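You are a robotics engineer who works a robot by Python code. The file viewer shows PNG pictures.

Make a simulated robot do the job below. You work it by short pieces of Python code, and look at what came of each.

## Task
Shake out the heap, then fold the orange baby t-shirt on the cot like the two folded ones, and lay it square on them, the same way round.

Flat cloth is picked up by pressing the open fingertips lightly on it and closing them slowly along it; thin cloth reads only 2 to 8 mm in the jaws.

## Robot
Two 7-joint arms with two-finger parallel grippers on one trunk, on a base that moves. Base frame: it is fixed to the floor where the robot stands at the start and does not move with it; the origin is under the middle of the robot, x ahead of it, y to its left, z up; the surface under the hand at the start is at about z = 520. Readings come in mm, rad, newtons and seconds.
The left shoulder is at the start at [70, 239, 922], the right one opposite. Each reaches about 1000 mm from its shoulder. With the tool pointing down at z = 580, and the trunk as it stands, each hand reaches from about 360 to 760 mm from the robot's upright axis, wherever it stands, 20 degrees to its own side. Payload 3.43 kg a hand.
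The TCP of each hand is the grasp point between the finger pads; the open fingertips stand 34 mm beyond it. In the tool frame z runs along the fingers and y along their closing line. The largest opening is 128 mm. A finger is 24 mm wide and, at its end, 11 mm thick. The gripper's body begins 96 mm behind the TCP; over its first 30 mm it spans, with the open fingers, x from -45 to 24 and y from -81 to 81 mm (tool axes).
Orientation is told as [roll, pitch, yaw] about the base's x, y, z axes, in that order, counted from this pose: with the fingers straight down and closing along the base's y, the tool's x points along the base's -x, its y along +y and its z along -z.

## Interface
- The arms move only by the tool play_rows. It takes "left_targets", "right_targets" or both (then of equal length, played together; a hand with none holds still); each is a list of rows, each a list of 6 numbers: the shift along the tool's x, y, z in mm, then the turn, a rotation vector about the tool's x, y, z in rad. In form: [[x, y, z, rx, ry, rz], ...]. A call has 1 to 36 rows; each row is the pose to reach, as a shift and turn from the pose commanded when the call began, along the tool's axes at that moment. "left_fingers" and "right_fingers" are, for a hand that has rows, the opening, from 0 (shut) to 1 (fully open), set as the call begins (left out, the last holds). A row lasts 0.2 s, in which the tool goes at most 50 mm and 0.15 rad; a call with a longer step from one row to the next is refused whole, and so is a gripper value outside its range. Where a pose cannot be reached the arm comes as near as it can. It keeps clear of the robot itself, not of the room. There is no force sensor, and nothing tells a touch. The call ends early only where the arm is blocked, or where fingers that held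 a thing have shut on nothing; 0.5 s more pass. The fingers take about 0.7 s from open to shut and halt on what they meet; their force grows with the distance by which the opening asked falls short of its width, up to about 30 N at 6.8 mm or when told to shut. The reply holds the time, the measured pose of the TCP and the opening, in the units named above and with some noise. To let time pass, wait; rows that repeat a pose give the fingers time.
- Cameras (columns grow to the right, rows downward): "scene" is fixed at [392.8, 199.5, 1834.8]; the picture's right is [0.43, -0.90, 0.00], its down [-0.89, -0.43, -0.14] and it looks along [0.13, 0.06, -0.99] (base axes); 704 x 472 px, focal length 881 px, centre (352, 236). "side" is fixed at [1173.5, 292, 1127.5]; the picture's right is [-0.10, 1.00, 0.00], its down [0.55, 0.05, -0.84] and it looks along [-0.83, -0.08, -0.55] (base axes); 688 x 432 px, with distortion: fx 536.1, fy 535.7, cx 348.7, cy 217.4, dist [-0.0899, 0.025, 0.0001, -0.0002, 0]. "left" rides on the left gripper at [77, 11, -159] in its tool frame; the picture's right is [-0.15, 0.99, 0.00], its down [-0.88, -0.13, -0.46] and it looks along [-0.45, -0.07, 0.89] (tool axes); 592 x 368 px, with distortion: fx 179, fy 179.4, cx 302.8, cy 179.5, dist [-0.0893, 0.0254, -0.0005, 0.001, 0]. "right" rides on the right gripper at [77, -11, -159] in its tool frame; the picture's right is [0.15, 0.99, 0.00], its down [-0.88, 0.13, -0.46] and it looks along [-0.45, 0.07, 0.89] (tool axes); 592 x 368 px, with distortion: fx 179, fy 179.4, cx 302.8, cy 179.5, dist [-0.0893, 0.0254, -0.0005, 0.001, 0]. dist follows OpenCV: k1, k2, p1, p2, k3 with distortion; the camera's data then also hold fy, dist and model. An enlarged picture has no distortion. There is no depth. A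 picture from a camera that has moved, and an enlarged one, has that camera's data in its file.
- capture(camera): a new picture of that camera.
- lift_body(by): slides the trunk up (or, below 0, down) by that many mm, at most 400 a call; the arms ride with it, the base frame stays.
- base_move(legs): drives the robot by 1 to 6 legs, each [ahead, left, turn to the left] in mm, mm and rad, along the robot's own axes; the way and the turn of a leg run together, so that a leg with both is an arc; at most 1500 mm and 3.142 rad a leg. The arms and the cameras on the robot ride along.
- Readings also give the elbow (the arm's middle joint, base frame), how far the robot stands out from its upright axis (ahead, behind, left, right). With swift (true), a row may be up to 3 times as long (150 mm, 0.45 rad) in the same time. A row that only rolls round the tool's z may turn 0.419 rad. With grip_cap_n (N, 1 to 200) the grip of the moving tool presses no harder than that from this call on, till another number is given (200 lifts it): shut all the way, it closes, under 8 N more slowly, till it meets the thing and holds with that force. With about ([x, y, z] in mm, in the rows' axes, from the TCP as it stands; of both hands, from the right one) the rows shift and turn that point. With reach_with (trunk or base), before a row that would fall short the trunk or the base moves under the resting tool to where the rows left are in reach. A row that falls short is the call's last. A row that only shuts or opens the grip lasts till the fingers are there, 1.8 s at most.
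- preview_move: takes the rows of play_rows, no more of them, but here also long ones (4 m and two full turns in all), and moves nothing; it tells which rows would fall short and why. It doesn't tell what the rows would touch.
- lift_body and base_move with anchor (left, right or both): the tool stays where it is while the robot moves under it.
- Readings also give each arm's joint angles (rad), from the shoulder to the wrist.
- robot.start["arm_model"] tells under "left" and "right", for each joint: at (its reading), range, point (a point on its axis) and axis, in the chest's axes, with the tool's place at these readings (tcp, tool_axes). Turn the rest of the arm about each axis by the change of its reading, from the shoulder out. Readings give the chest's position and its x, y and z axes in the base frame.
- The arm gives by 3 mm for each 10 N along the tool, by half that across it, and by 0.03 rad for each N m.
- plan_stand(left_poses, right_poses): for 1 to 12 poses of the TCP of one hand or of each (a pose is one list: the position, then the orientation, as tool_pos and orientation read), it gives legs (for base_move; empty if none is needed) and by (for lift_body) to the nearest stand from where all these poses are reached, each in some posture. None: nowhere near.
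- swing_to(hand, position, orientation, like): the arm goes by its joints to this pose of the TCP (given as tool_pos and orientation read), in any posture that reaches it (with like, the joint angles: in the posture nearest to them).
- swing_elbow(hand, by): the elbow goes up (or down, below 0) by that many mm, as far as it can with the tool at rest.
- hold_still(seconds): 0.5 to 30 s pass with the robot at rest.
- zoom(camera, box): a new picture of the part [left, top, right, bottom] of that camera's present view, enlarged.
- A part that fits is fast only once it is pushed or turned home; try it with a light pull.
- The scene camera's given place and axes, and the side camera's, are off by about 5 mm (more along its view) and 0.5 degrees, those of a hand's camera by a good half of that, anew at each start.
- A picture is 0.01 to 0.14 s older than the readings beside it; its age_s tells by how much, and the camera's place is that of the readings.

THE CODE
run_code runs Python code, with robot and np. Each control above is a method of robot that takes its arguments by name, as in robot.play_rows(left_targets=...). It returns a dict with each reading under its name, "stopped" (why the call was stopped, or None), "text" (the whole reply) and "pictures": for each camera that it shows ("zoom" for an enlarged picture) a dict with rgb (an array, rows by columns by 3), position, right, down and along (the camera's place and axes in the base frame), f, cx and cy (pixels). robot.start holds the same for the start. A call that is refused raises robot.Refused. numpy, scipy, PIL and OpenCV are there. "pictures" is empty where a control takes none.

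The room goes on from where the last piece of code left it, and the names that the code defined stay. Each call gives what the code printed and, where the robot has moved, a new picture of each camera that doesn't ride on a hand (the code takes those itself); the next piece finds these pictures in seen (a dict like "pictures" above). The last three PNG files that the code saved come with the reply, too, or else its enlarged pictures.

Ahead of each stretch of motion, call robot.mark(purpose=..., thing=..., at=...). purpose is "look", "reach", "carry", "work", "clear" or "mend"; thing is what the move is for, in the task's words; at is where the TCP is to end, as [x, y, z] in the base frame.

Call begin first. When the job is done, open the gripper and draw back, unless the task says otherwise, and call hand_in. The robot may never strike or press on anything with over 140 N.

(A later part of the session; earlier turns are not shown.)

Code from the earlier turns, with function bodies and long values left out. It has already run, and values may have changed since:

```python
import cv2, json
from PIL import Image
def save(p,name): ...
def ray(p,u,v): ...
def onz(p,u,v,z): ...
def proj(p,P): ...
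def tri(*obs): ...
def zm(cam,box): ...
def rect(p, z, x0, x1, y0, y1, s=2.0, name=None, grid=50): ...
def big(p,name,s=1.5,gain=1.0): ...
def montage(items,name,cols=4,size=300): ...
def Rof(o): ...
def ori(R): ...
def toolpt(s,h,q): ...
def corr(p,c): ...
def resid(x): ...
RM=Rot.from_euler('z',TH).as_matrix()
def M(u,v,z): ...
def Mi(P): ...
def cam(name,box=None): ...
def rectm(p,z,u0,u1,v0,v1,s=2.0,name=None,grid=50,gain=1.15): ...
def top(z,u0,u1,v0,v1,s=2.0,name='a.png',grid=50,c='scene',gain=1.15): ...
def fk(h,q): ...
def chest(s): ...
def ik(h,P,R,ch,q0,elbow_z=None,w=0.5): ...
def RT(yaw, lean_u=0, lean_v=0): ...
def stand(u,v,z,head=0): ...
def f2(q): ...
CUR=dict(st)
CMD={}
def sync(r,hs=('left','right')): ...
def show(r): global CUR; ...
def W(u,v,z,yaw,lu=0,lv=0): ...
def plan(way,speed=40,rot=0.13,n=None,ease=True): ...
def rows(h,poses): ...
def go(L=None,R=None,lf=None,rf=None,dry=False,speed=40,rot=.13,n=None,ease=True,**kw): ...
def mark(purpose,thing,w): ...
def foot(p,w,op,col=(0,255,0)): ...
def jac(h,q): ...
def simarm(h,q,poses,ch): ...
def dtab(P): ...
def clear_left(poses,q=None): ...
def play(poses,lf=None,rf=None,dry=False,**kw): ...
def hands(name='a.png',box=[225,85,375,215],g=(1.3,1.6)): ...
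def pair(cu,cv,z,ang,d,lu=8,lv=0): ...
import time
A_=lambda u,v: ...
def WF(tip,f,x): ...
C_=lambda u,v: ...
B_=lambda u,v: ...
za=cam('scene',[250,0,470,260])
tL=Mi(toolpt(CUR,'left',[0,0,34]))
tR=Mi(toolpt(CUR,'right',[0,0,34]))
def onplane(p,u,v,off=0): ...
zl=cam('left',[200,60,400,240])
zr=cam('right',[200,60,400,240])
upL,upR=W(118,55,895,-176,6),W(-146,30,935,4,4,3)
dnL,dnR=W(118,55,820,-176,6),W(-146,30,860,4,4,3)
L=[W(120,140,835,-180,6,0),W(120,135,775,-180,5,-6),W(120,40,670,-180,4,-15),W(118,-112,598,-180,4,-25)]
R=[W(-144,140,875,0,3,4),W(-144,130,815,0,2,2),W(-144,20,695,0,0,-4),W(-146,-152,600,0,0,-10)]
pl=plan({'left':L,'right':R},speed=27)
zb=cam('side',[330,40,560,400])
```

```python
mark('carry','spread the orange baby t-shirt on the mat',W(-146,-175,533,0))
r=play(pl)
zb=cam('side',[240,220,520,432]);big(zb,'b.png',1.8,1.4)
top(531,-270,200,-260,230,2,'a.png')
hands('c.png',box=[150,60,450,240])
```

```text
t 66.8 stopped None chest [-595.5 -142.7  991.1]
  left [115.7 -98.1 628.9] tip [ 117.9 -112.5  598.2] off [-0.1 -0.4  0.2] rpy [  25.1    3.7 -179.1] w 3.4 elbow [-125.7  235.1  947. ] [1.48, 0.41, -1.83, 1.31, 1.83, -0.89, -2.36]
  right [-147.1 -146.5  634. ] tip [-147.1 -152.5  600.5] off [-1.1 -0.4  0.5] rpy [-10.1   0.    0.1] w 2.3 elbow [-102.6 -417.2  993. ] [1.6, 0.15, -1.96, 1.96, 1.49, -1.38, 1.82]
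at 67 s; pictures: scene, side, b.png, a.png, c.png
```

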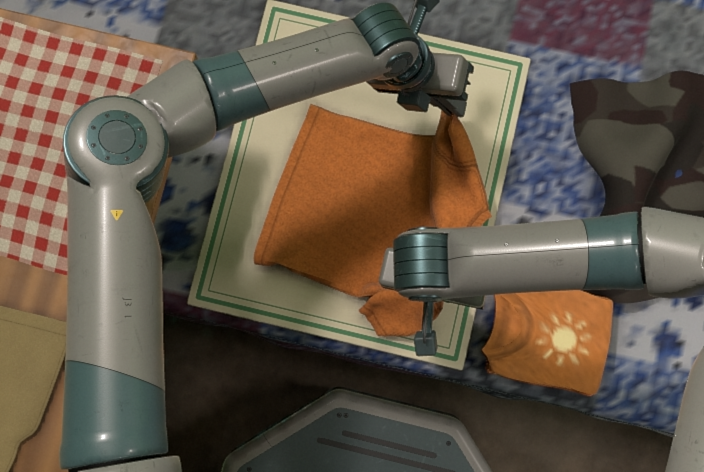

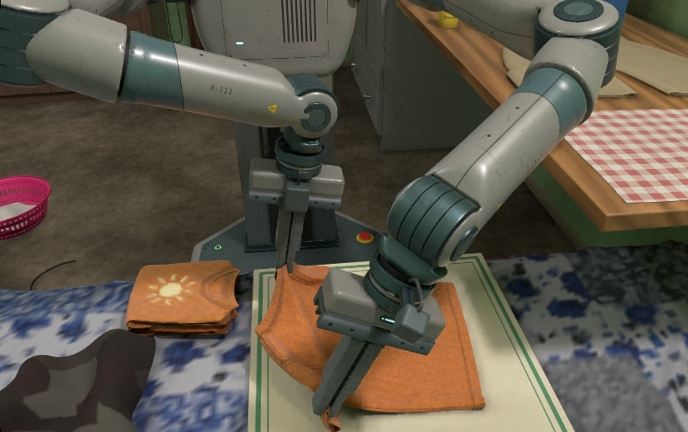

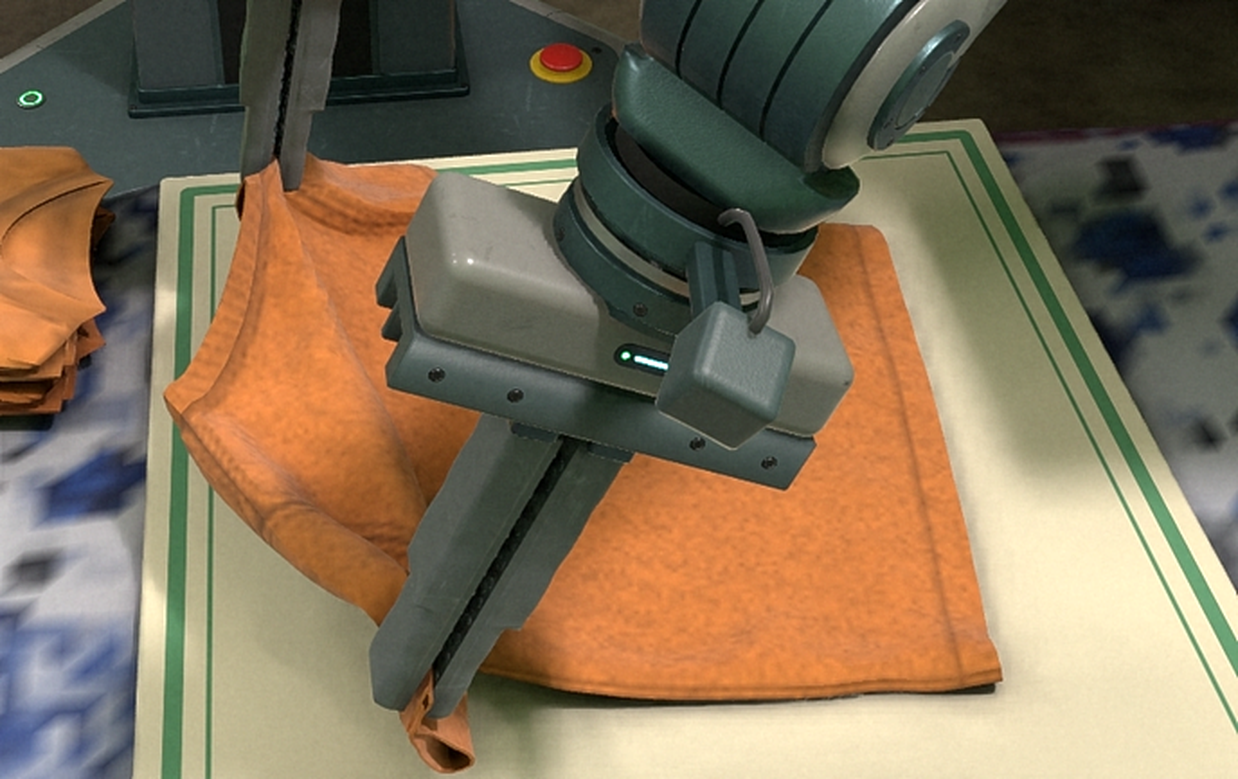

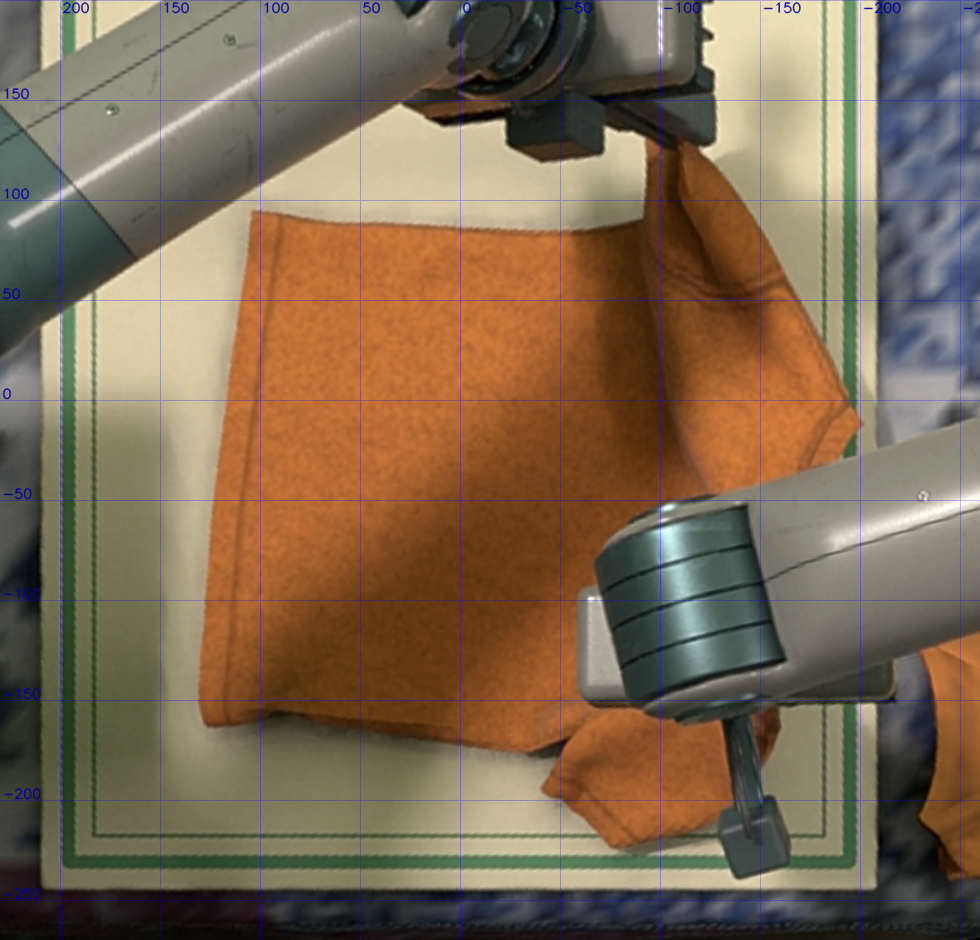

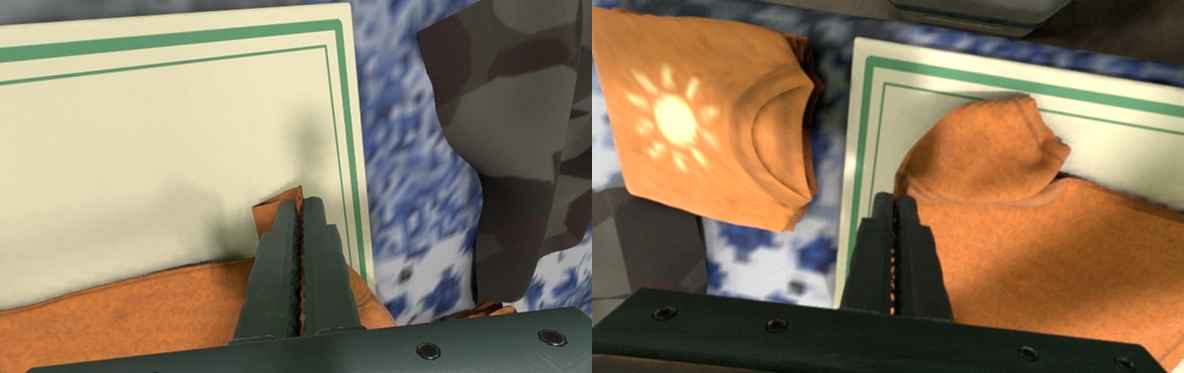

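```python
za=cam('scene');print(Mi(tri((zb,165/1.8,392/1.8),(za,*proj(za,M(-12,-201,531))[0]))[0]))
L=[W(120,-142,562,-183,4,-20),W(122,-156,533,-185,3,-5)]
R=[W(-151,-169,563,-3,0,-3),W(-154,-176,533,-5,0,15)]
r=go(L=L,R=R,n=8)
zb=cam('side',[220,220,520,432]);big(zb,'b.png',1.6,1.4)
top(531,-270,200,-260,230,2,'a.png')
hands('c.png',box=[190,70,410,240])
```

```text
[ -25.  -194.1  596.5]
t 69.5 stopped None chest [-595.9 -143.9  991.3]
  left [ 120.2 -153.   566.8] tip [ 121.9 -156.   533. ] off [-0.   0.1 -0. ] rpy [  4.9   3.4 175.1] w 3.4 elbow [-103.4  100.4  936. ] [1.47, 0.08, -1.99, 1.03, 1.72, -1.05, -2.29]
  right [-154.5 -185.7  568.3] tip [-154.5 -176.9  535.5] off [-0.5 -0.9  2.5] rpy [15.   1.4 -5. ] w 2.7 elbow [-148.1 -562.9  917. ] [1.41, 0.5, -1.97, 2.11, 1.15, -0.99, 1.81]
at 70 s; pictures: scene, side, b.png, a.png, c.png
```

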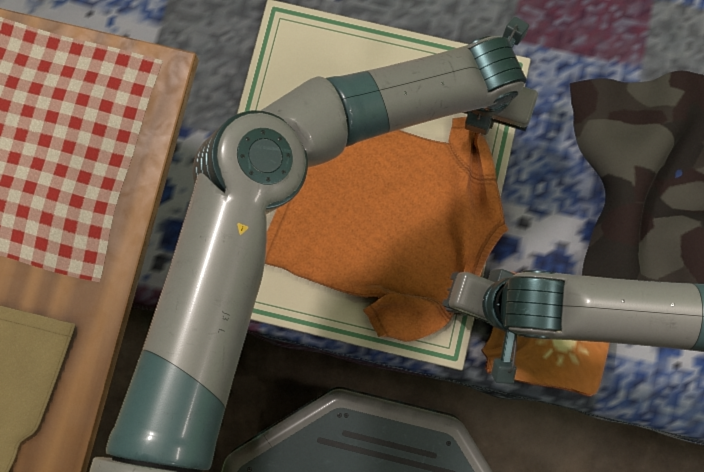

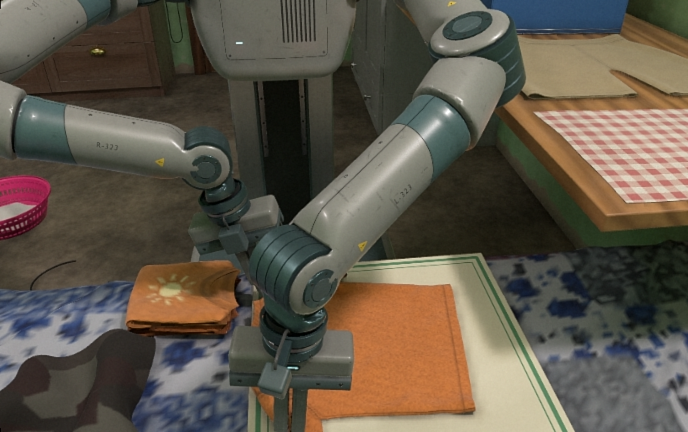

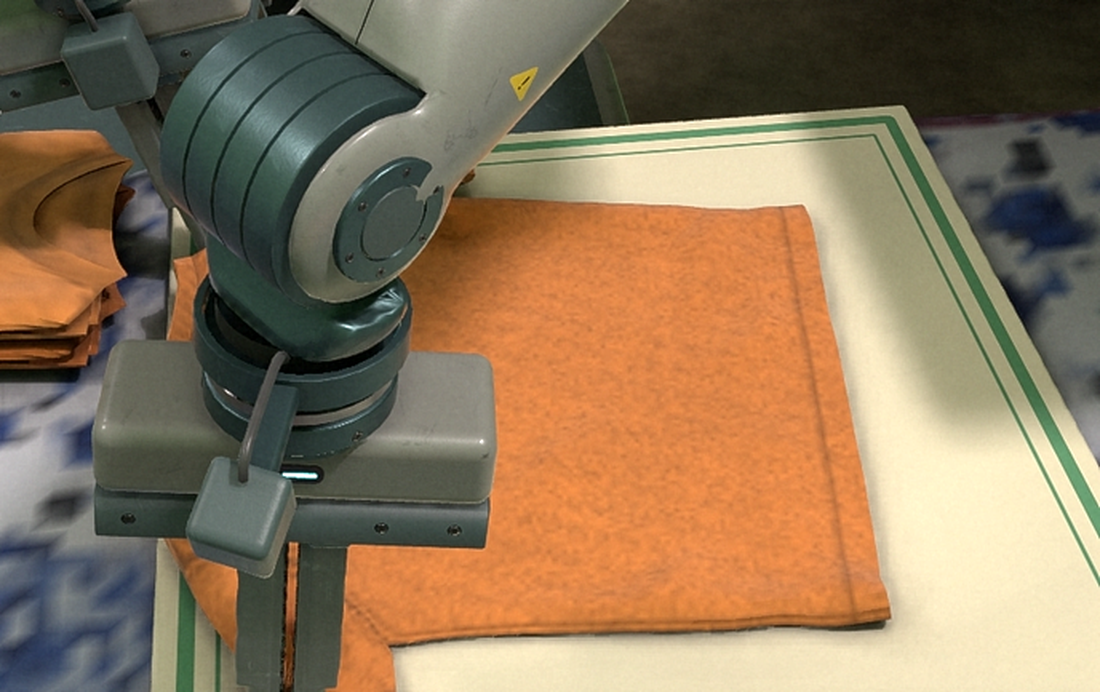

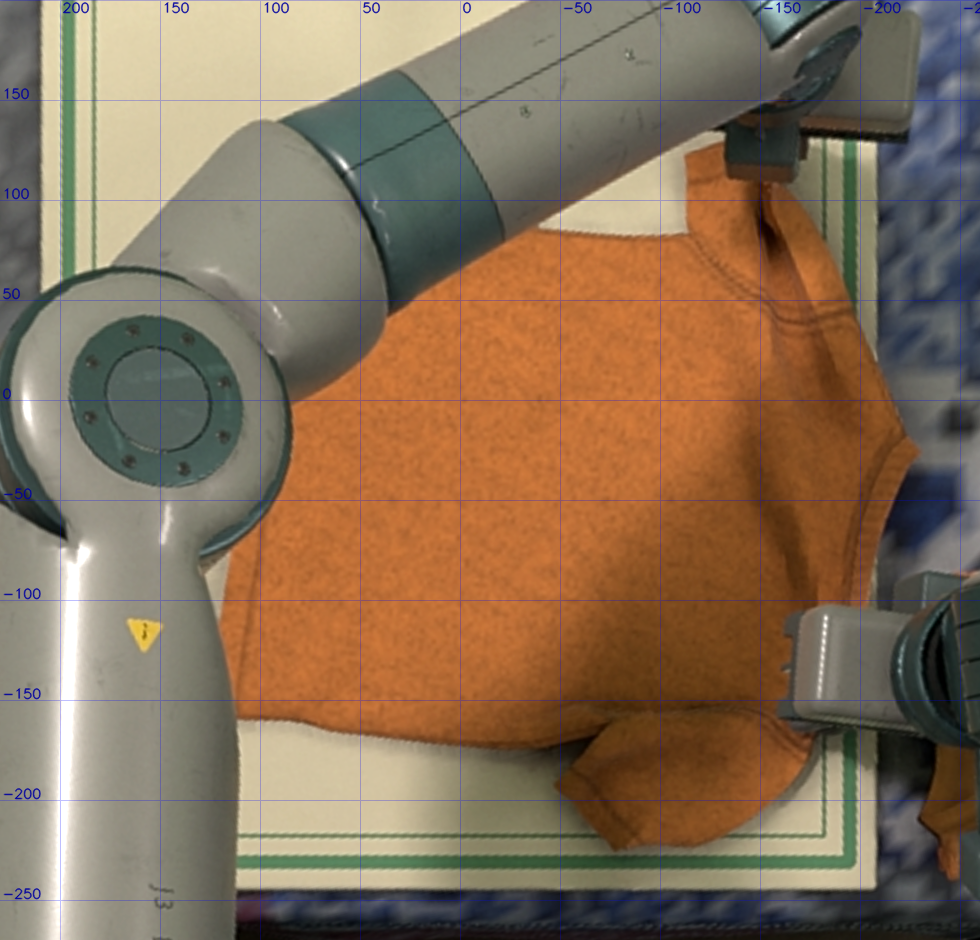

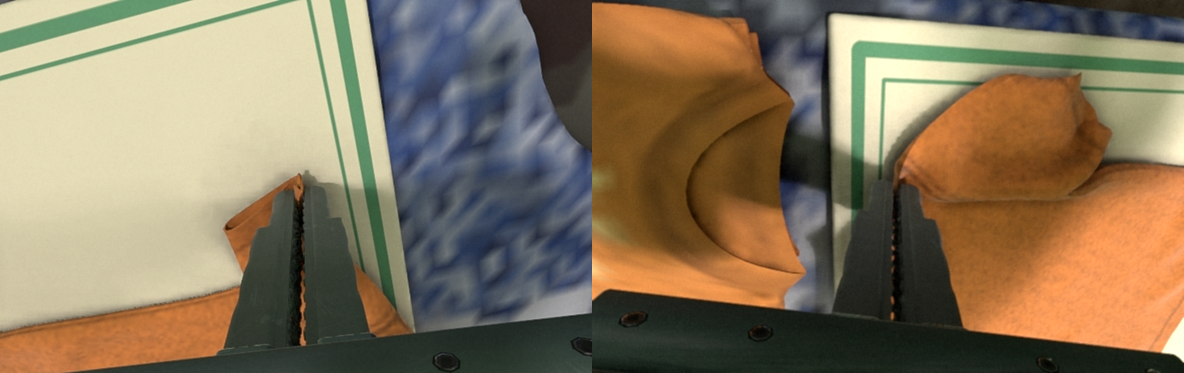

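```python
L=[W(122,-156,536,-185,3,-5),W(116,-148,590,-180,3,-3),W(0,-20,650,-140,0,2),W(-130,80,625,-92,0,4)]
R=[W(-154,-177,537,-5,0,15),W(-156,-186,585,0,0,12),W(-200,-170,640,40,0,8),W(-215,-115,630,82,0,4)]
pl=plan({'left':L,'right':R},speed=42,rot=.14)
pl={h:[CMD[h]]+p for h,p in pl.items()}
mark('reach','near side of the orange baby t-shirt',W(-215,-95,528,90))
r=play(pl,lf=44,rf=44)
zb=cam('side',[230,220,520,432]);big(zb,'b.png',1.8,1.4)
za=top(531,-270,200,-260,230,2,'a.png')
hands('c.png',box=[150,40,450,240])
```

```text
t 74.3 stopped None chest [-596.3 -142.4  991.5]
  left [-129.7   78.7  658.6] tip [-129.8   81.   624.7] off [ 0.3  1.1 -0.3] rpy [ -0.3   3.8 -92.3] w 43.7 elbow [-194.3  359.1 1047. ] [1.79, 0.72, -2.16, 2.21, 1.42, -1.18, -0.13]
  right [-215.8 -117.6  664.2] tip [-215.7 -115.3  630.3] off [-0.8 -0.2  0.3] rpy [ 0.4 -3.9 81.8] w 44.5 elbow [-105.6 -421.7 1039. ] [1.71, 0.16, -2.0, 2.22, 1.39, -1.1, 0.64]
at 74 s; pictures: scene, side, b.png, a.png, c.png
```

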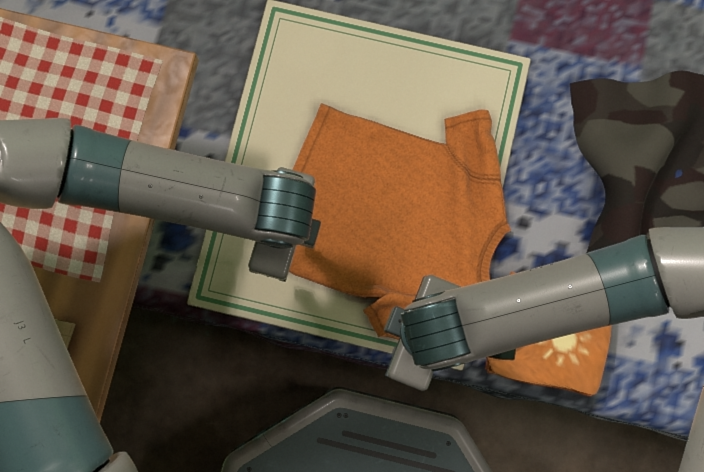

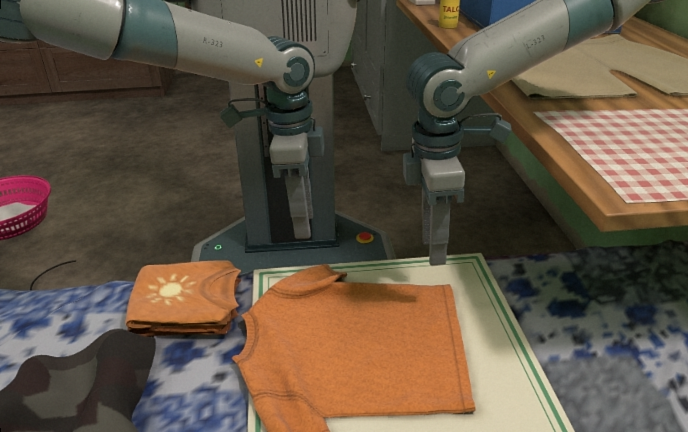

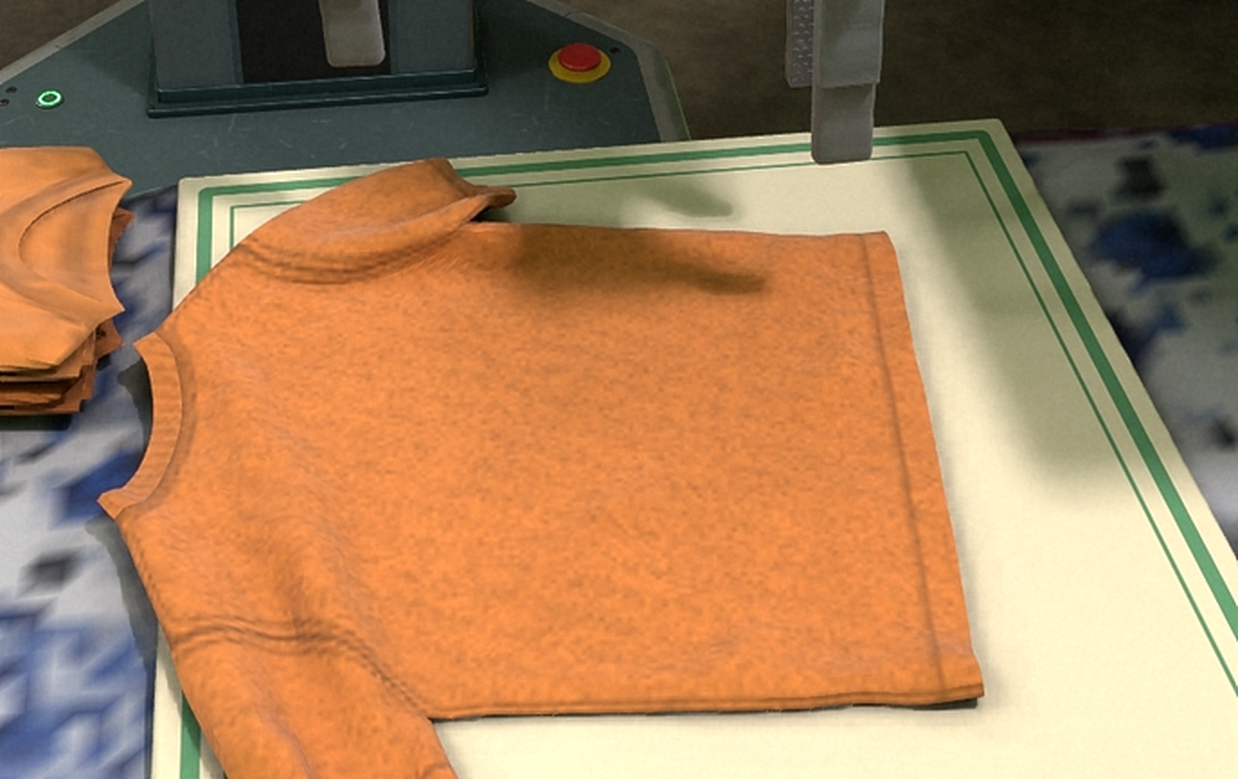

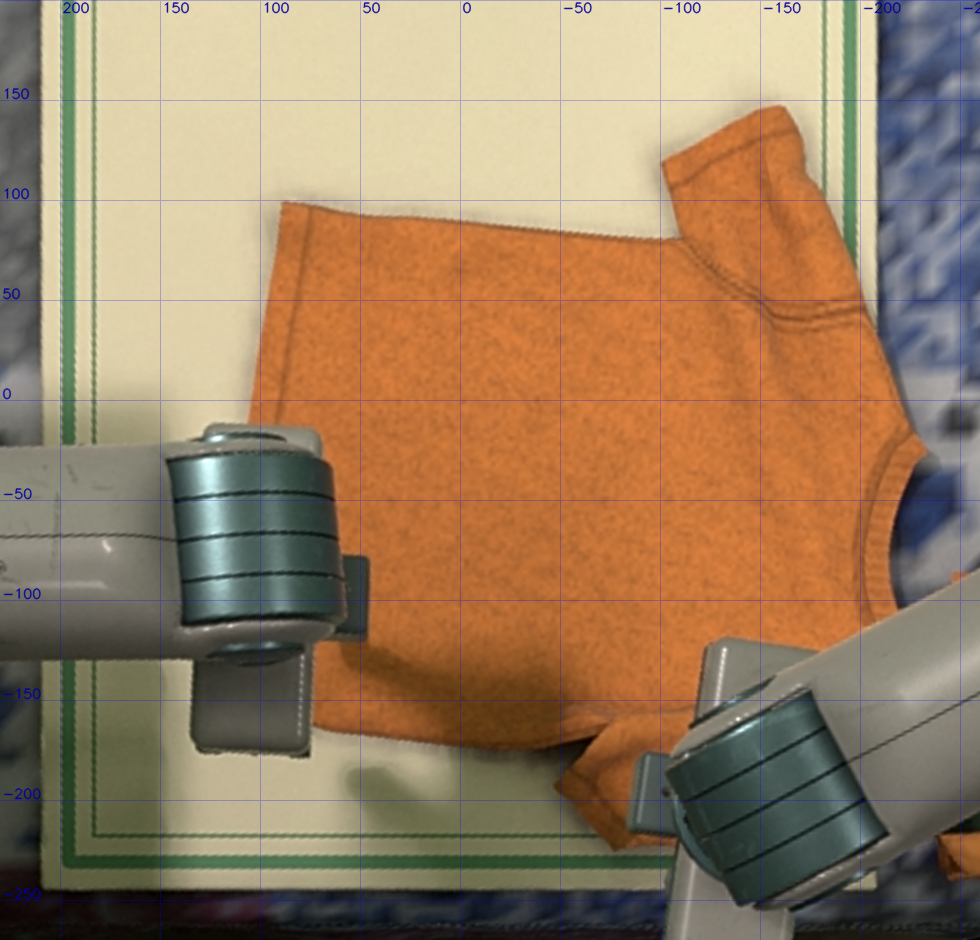

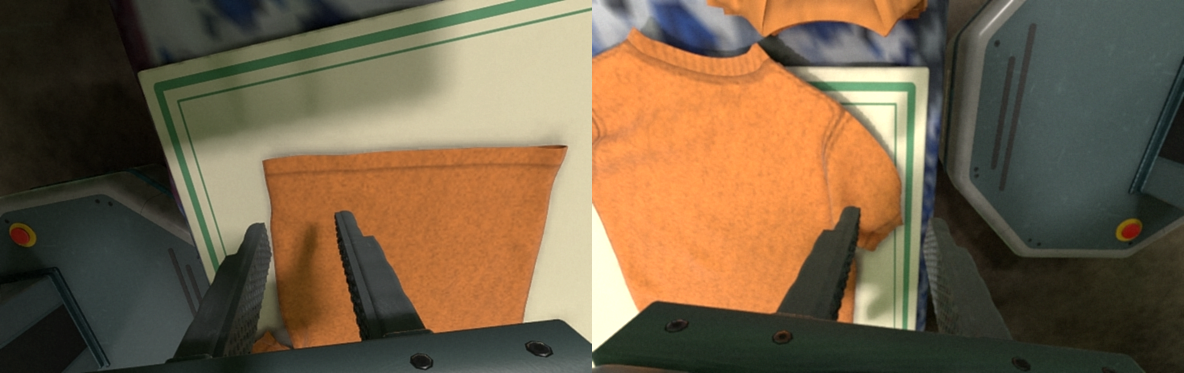

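```python
zl=cam('left',[190,80,450,240]);zr=cam('right',[150,40,400,240])
a=rectm(zl,530,-200,120,0,180,3,None,20,1.3);b=rectm(zr,532,-260,60,-260,-20,3,None,20,1.1)
Image.fromarray(np.hstack([a,b])).save('a.png')
zr2=cam('right',[240,80,340,190]);big(zr2,'c.png',2,1.2)
zb=cam('side',[260,250,380,320]);big(zb,'b.png',1.6,1.4)
```

```text
at 74 s; pictures: a.png, c.png, b.png
```

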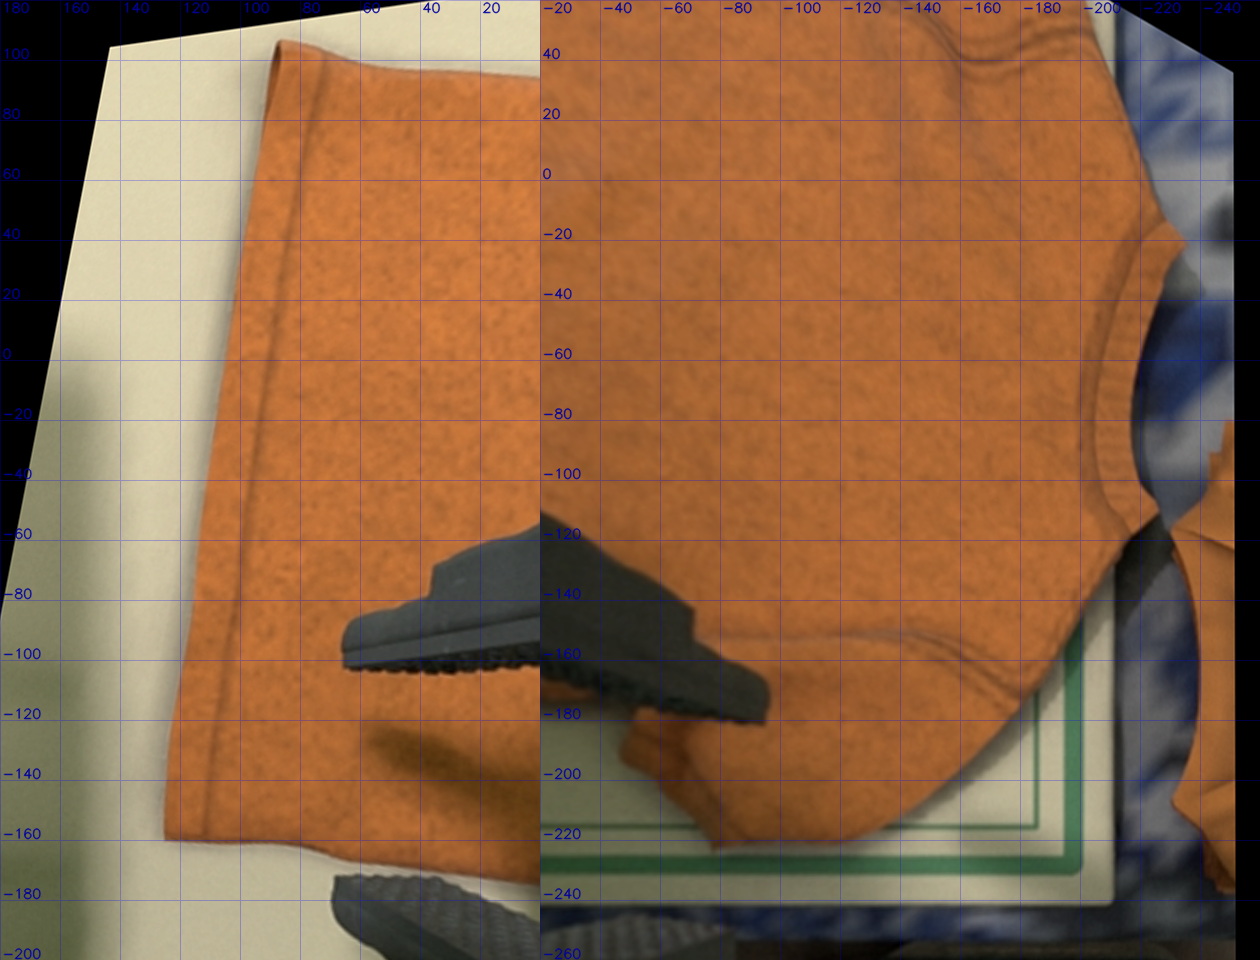

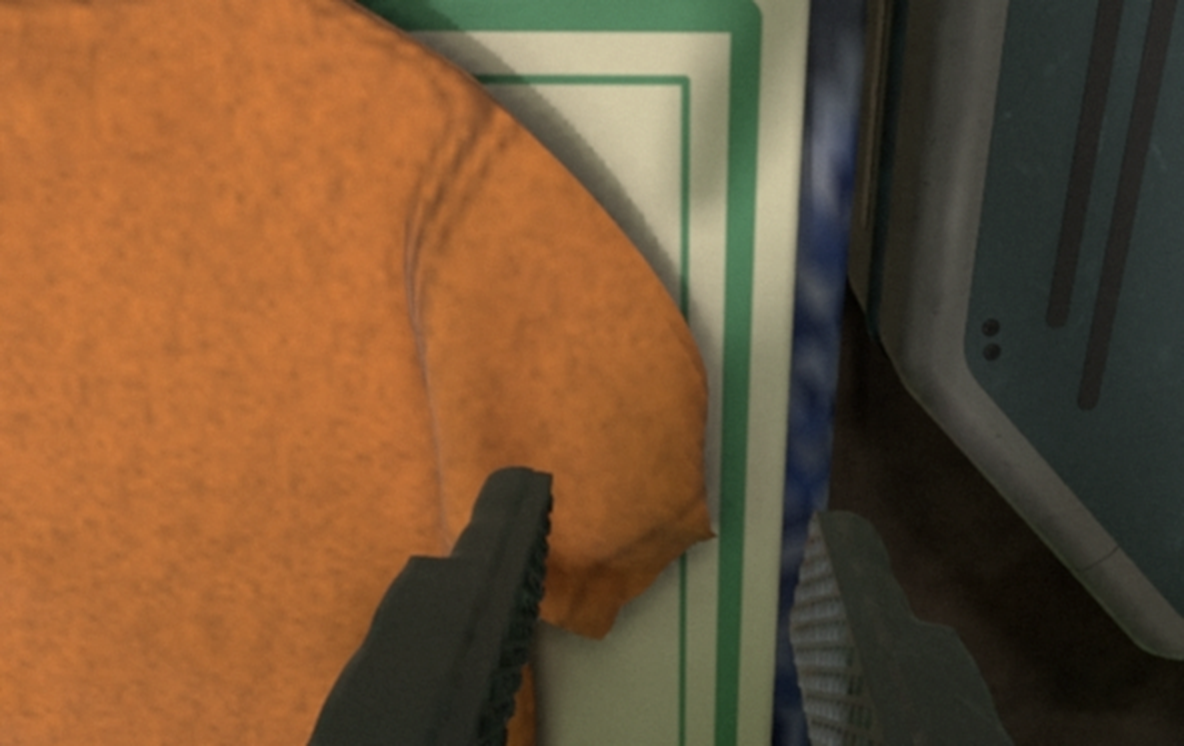

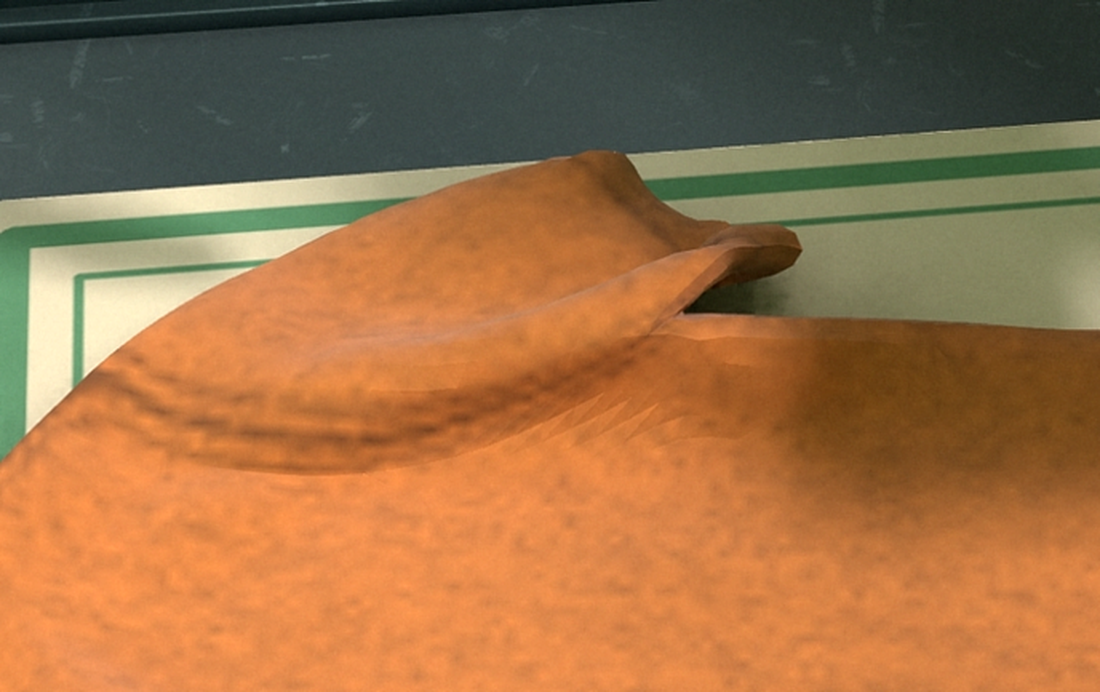

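```python
H0=np.array([-30.5,107.]);aa=np.array([-.111,-.994]);bb=np.array([.994,-.111])
def SH(b,a): return H0+b*bb+a*aa
gl=np.array([-151.,99.]);gr=np.array([-213.,-92.])
L=[W(*gl,548,-96.4,4,4),W(*gl,527.8,-96.4,4,4)];R=[W(*gr,565,90,4,0),W(*gr,526.5,90,4,0)]
r=go(L=L,R=R,lf=36,rf=42,n=7)
hands('a.png',box=[225,85,375,215],g=(1.6,1.2))
big(cam('side',[280,240,480,320]),'b.png',1.6,1.4)
```

```text
table clearance {'elbow': 89, 'fore': 9, 'hand': 21} [1.6, 0.74, -2.26, 2.21, 1.06, -1.11, -0.05]
Traceback (most recent call last):
  File "code40", line 6, in <module>
    r=go(L=L,R=R,lf=36,rf=42,n=7)
  File "code14", line 49, in go
    return play(plan(way,speed,rot,n,ease),lf,rf,dry,**kw)
  File "code16", line 18, in play
    if not dry and min(m.values())<12: raise RuntimeError('too near the table')
                                       ^^^^^^^^^^^^^^^^^^^^^^^^^^^^^^^^^^^^^^^^
RuntimeError: too near the table
at 74 s; pictures: none, as the robot has not moved
```

```python
_cl=clear_left
def clear_left(poses,q=None):
    m,q=_cl(poses,q);m['fore']+=17;return m,q
r=go(L=L,R=R,lf=36,rf=42,n=7)
hands('a.png',box=[225,85,375,215],g=(1.6,1.2))
big(cam('side',[280,240,480,320]),'b.png',1.6,1.4)
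```

```text
table clearance {'elbow': 89, 'fore': 26, 'hand': 21} [1.6, 0.74, -2.26, 2.21, 1.06, -1.11, -0.05]
t 76.3 stopped None chest [-597.2 -142.3  992.3]
  left [-153.4   96.1  563.5] tip [-151.    98.4  529.7] off [-0.  -0.6  1.9] rpy [  3.5   4.4 -96.5] w 35.3 elbow [-201.   370.8  968. ] [1.55, 0.76, -2.19, 2.22, 1.06, -1.16, -0.08]
  right [-216.2  -91.7  563.2] tip [-213.7  -91.8  529.3] off [-0.8  0.3  2.8] rpy [-4.2  0.  89.9] w 41.0 elbow [-102.8 -355.8  966. ] [1.55, -0.0, -2.14, 2.06, 1.18, -1.13, 0.61]
at 76 s; pictures: scene, side, a.png, b.png
```

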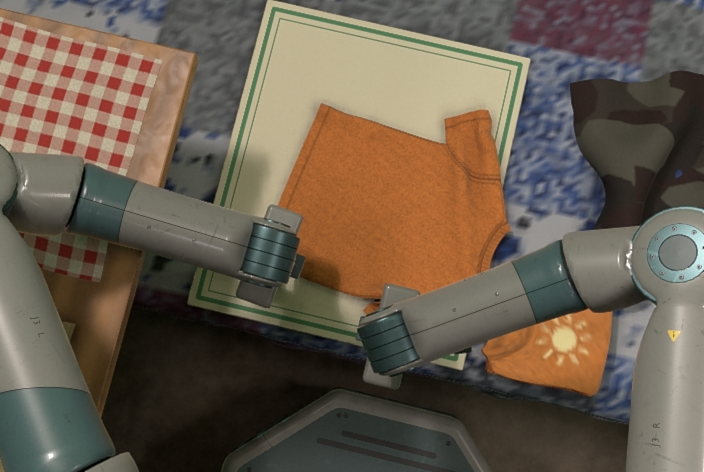

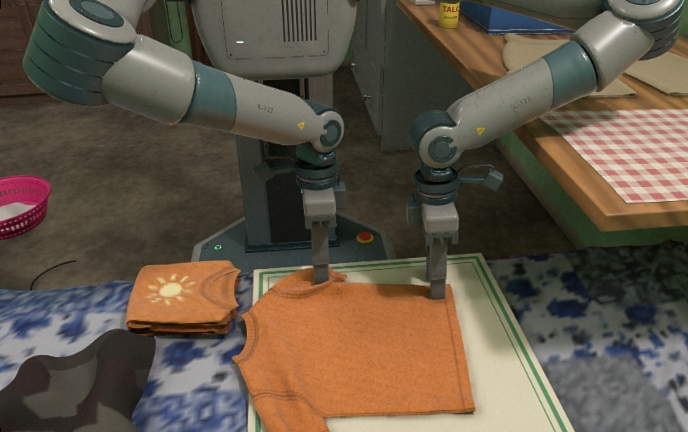

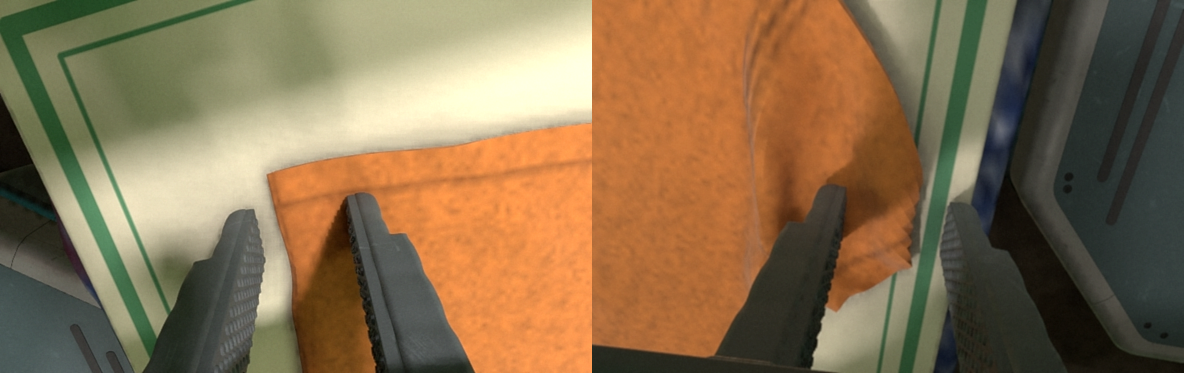

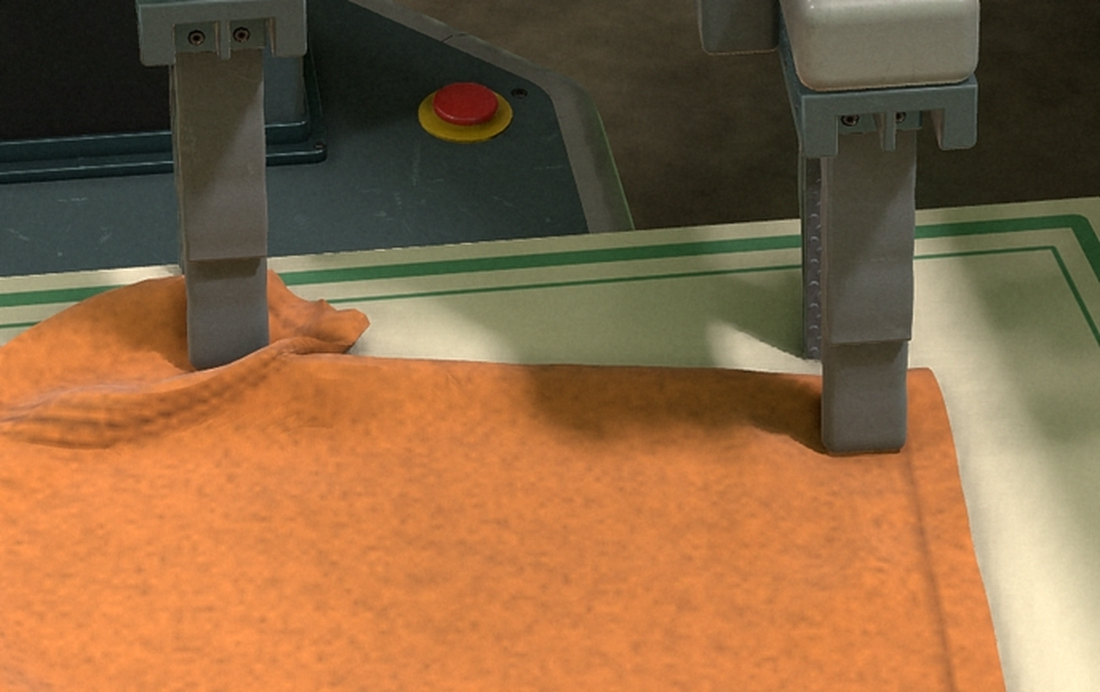

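```python
def pinch(spec,n=None):
    # spec: hand -> (shift vector in the mat frame, closing travel in mm)
    T=max(s[1] for s in spec.values())/14.5;n=n or int(np.ceil(T/.2))+1;ps={}
    for h,(d,tr) in spec.items():
        p,R=CMD[h];d=RM@np.array(d,float)
        ps[h]=[(p+d*min(1,(.2*(i+1)+.15)*14.5/tr),R) for i in range(n)]
    return play(ps,lf=0 if 'left' in spec else None,rf=0 if 'right' in spec else None,grip_cap_n=7)
r=pinch({'left':([*(15.5*bb),.5],31),'right':([13,0,.8],37)})
hands('a.png',box=[225,85,375,215],g=(1.6,1.2))
big(cam('side',[280,240,480,320]),'b.png',1.6,1.4)
```

```text
table clearance {'elbow': 76, 'fore': 22, 'hand': 24} [1.55, 0.75, -2.18, 2.17, 1.1, -1.14, -0.12]
t 79.2 stopped None chest [-597.1 -142.2  992.9]
  left [-137.3   94.3  563.6] tip [-134.8   96.6  529.8] off [ 0.7 -0.6  1.5] rpy [  3.7   4.3 -96.3] w 4.2 elbow [-197.5  368.   970. ] [1.56, 0.75, -2.18, 2.18, 1.09, -1.15, -0.11]
  right [-202.8  -91.1  564.5] tip [-200.2  -91.2  530.6] off [-0.5  0.9  3.3] rpy [-4.4  0.1 90.1] w 3.8 elbow [-102.2 -358.   971. ] [1.56, 0.0, -2.14, 2.03, 1.21, -1.11, 0.56]
at 79 s; pictures: scene, side, a.png, b.png
```

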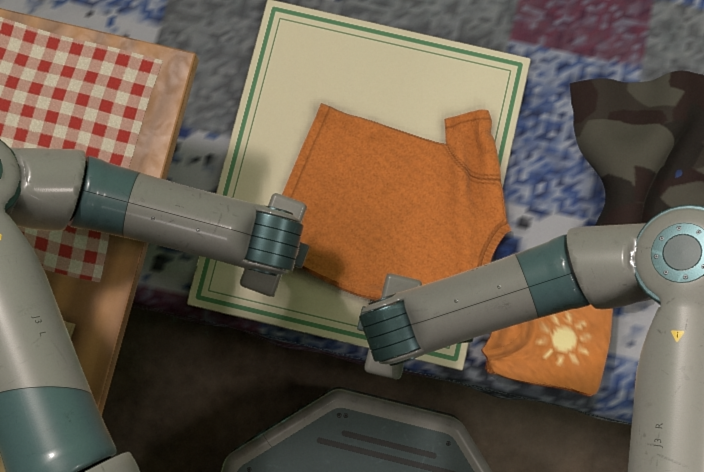

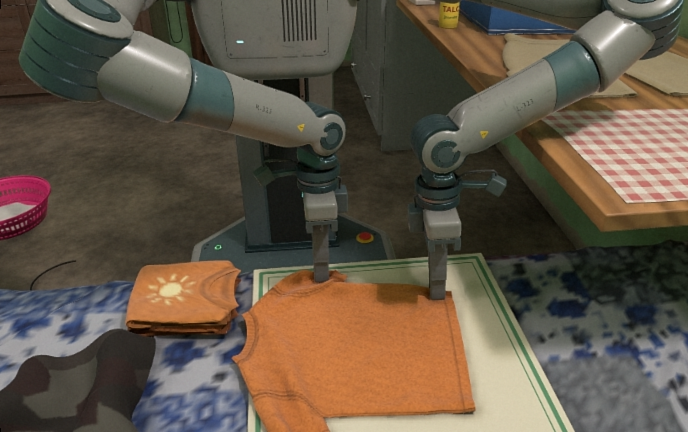

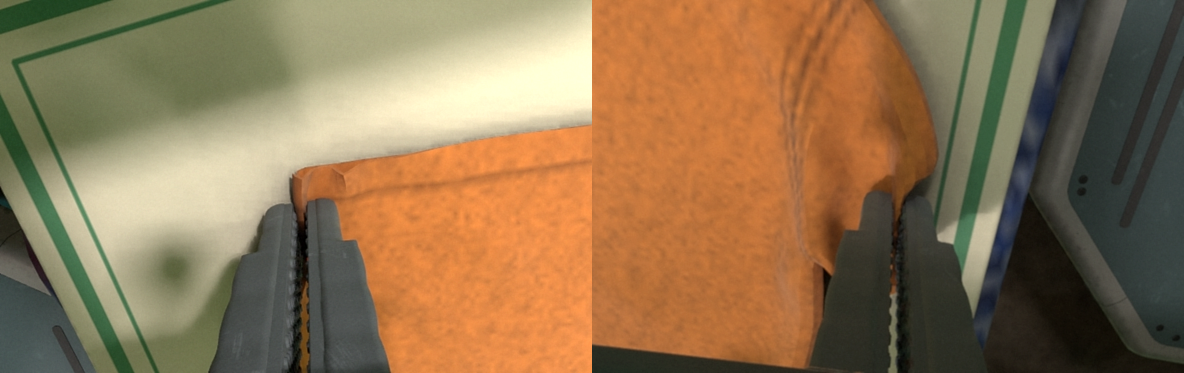

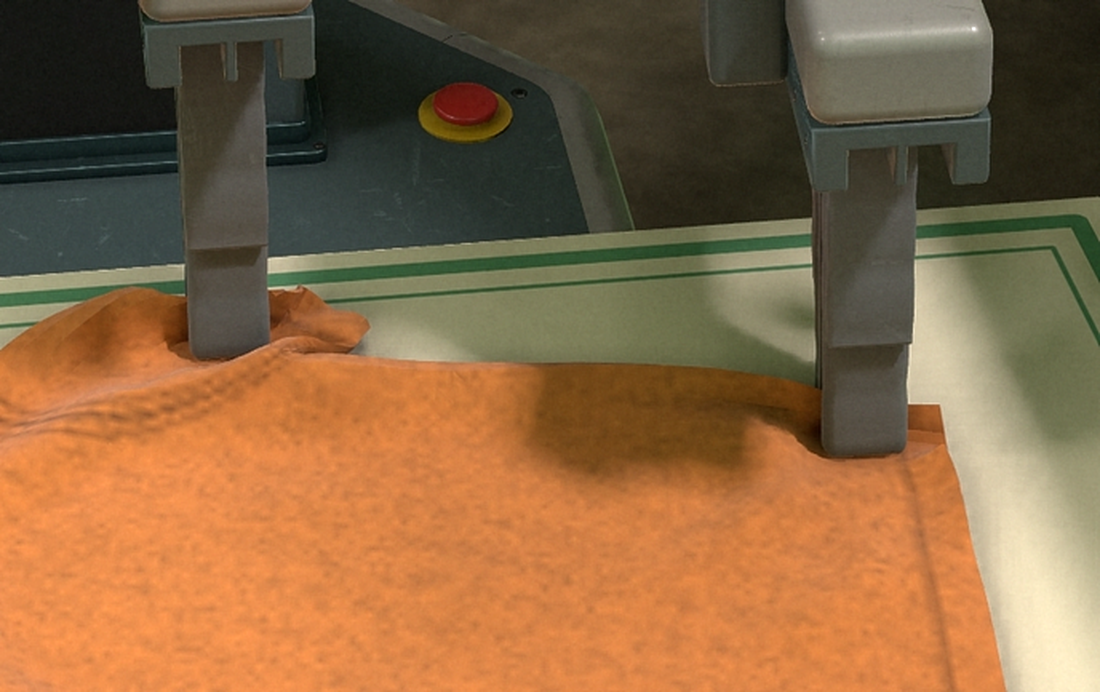

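```python
def WS(b,a,z,yaw,lb=0,la=0):
    l=lb*bb+la*aa;return W(*SH(b,a),z,yaw,*l)
L=[WS(-98,22,546,-96.4,2,-4),WS(-78,22,559,-96.4,-8,-4),WS(-57,22,553,-96.4,-18,-4),WS(-47,22,540.5,-96.4,-24,-4)]
R=[WS(-143,226,590,85,4,0),WS(-75,229,624,62,-2,-6),WS(-4,229,596,38,-6,-14),WS(26,229,542,23,-12,-20)]
pl=plan({'left':L,'right':R},speed=22,rot=.12)
play(pl,dry=True);
```

```text
table clearance {'elbow': 72, 'fore': 25, 'hand': 23} [1.53, 0.54, -2.1, 1.55, 1.84, -1.35, -0.76]
preview 17 rows: every row is in reach
at 79 s; pictures: scene, side
```

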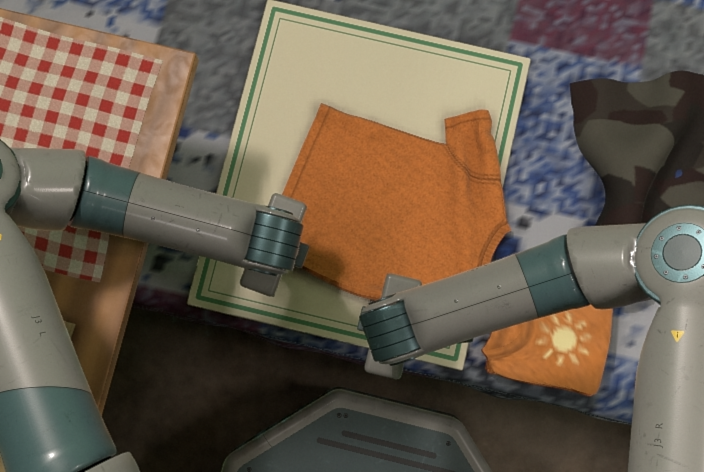

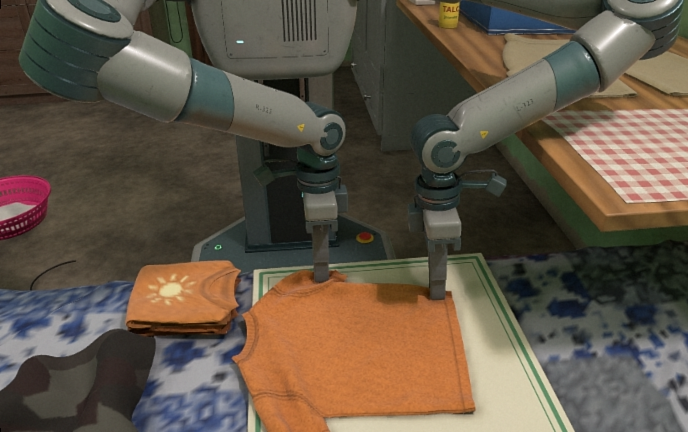

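```python
mark('work','fold the near side of the orange baby t-shirt',R[-1])
r=play(pl,lf=0,rf=0,grip_cap_n=200)
def shirtlines(name,z,u0,u1,v0,v1,s,p,bs=(-73,0,73)):
    im=rectm(p,z,u0,u1,v0,v1,s,None,50)
    for b in bs:
        q=[((v1-x[1])*s,(u1-x[0])*s) for x in(SH(b,-20),SH(b,360))]
        cv2.line(im,tuple(np.round(q[0]).astype(int).tolist()),tuple(np.round(q[1]).astype(int).tolist()),(0,255,0),1,cv2.LINE_AA)
    if name: Image.fromarray(im).save(name)
    return im
za=cam('scene',[220,80,540,360]);shirtlines('a.png',533,-220,170,-260,160,2.4,za)
big(cam('side',[220,250,500,432]),'b.png',1.8,1.4)
hands('c.png',box=[190,50,410,230],g=(1.5,1.2))
```

```text
table clearance {'elbow': 72, 'fore': 25, 'hand': 23} [1.53, 0.54, -2.1, 1.55, 1.84, -1.35, -0.76]
t 83.3 stopped None chest [-595.7 -142.9  991.1]
  left [-66.6  85.7 571.8] tip [-79.9  89.5 540.7] off [-0.5 -0.8  0.3] rpy [-23.7   3.8 -97.4] w 3.8 elbow [-148.3  292.   967. ] [1.55, 0.54, -2.11, 1.58, 1.84, -1.34, -0.74]
  right [ -25.1 -136.5  574.2] tip [ -30.6 -124.2  543. ] off [-0.6 -0.7  1. ] rpy [23.3  0.4 23.1] w 3.0 elbow [-125.6 -505.3  921. ] [1.42, 0.36, -1.89, 1.54, 1.78, -0.92, 0.66]
at 83 s; pictures: scene, side, a.png, b.png, c.png
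```

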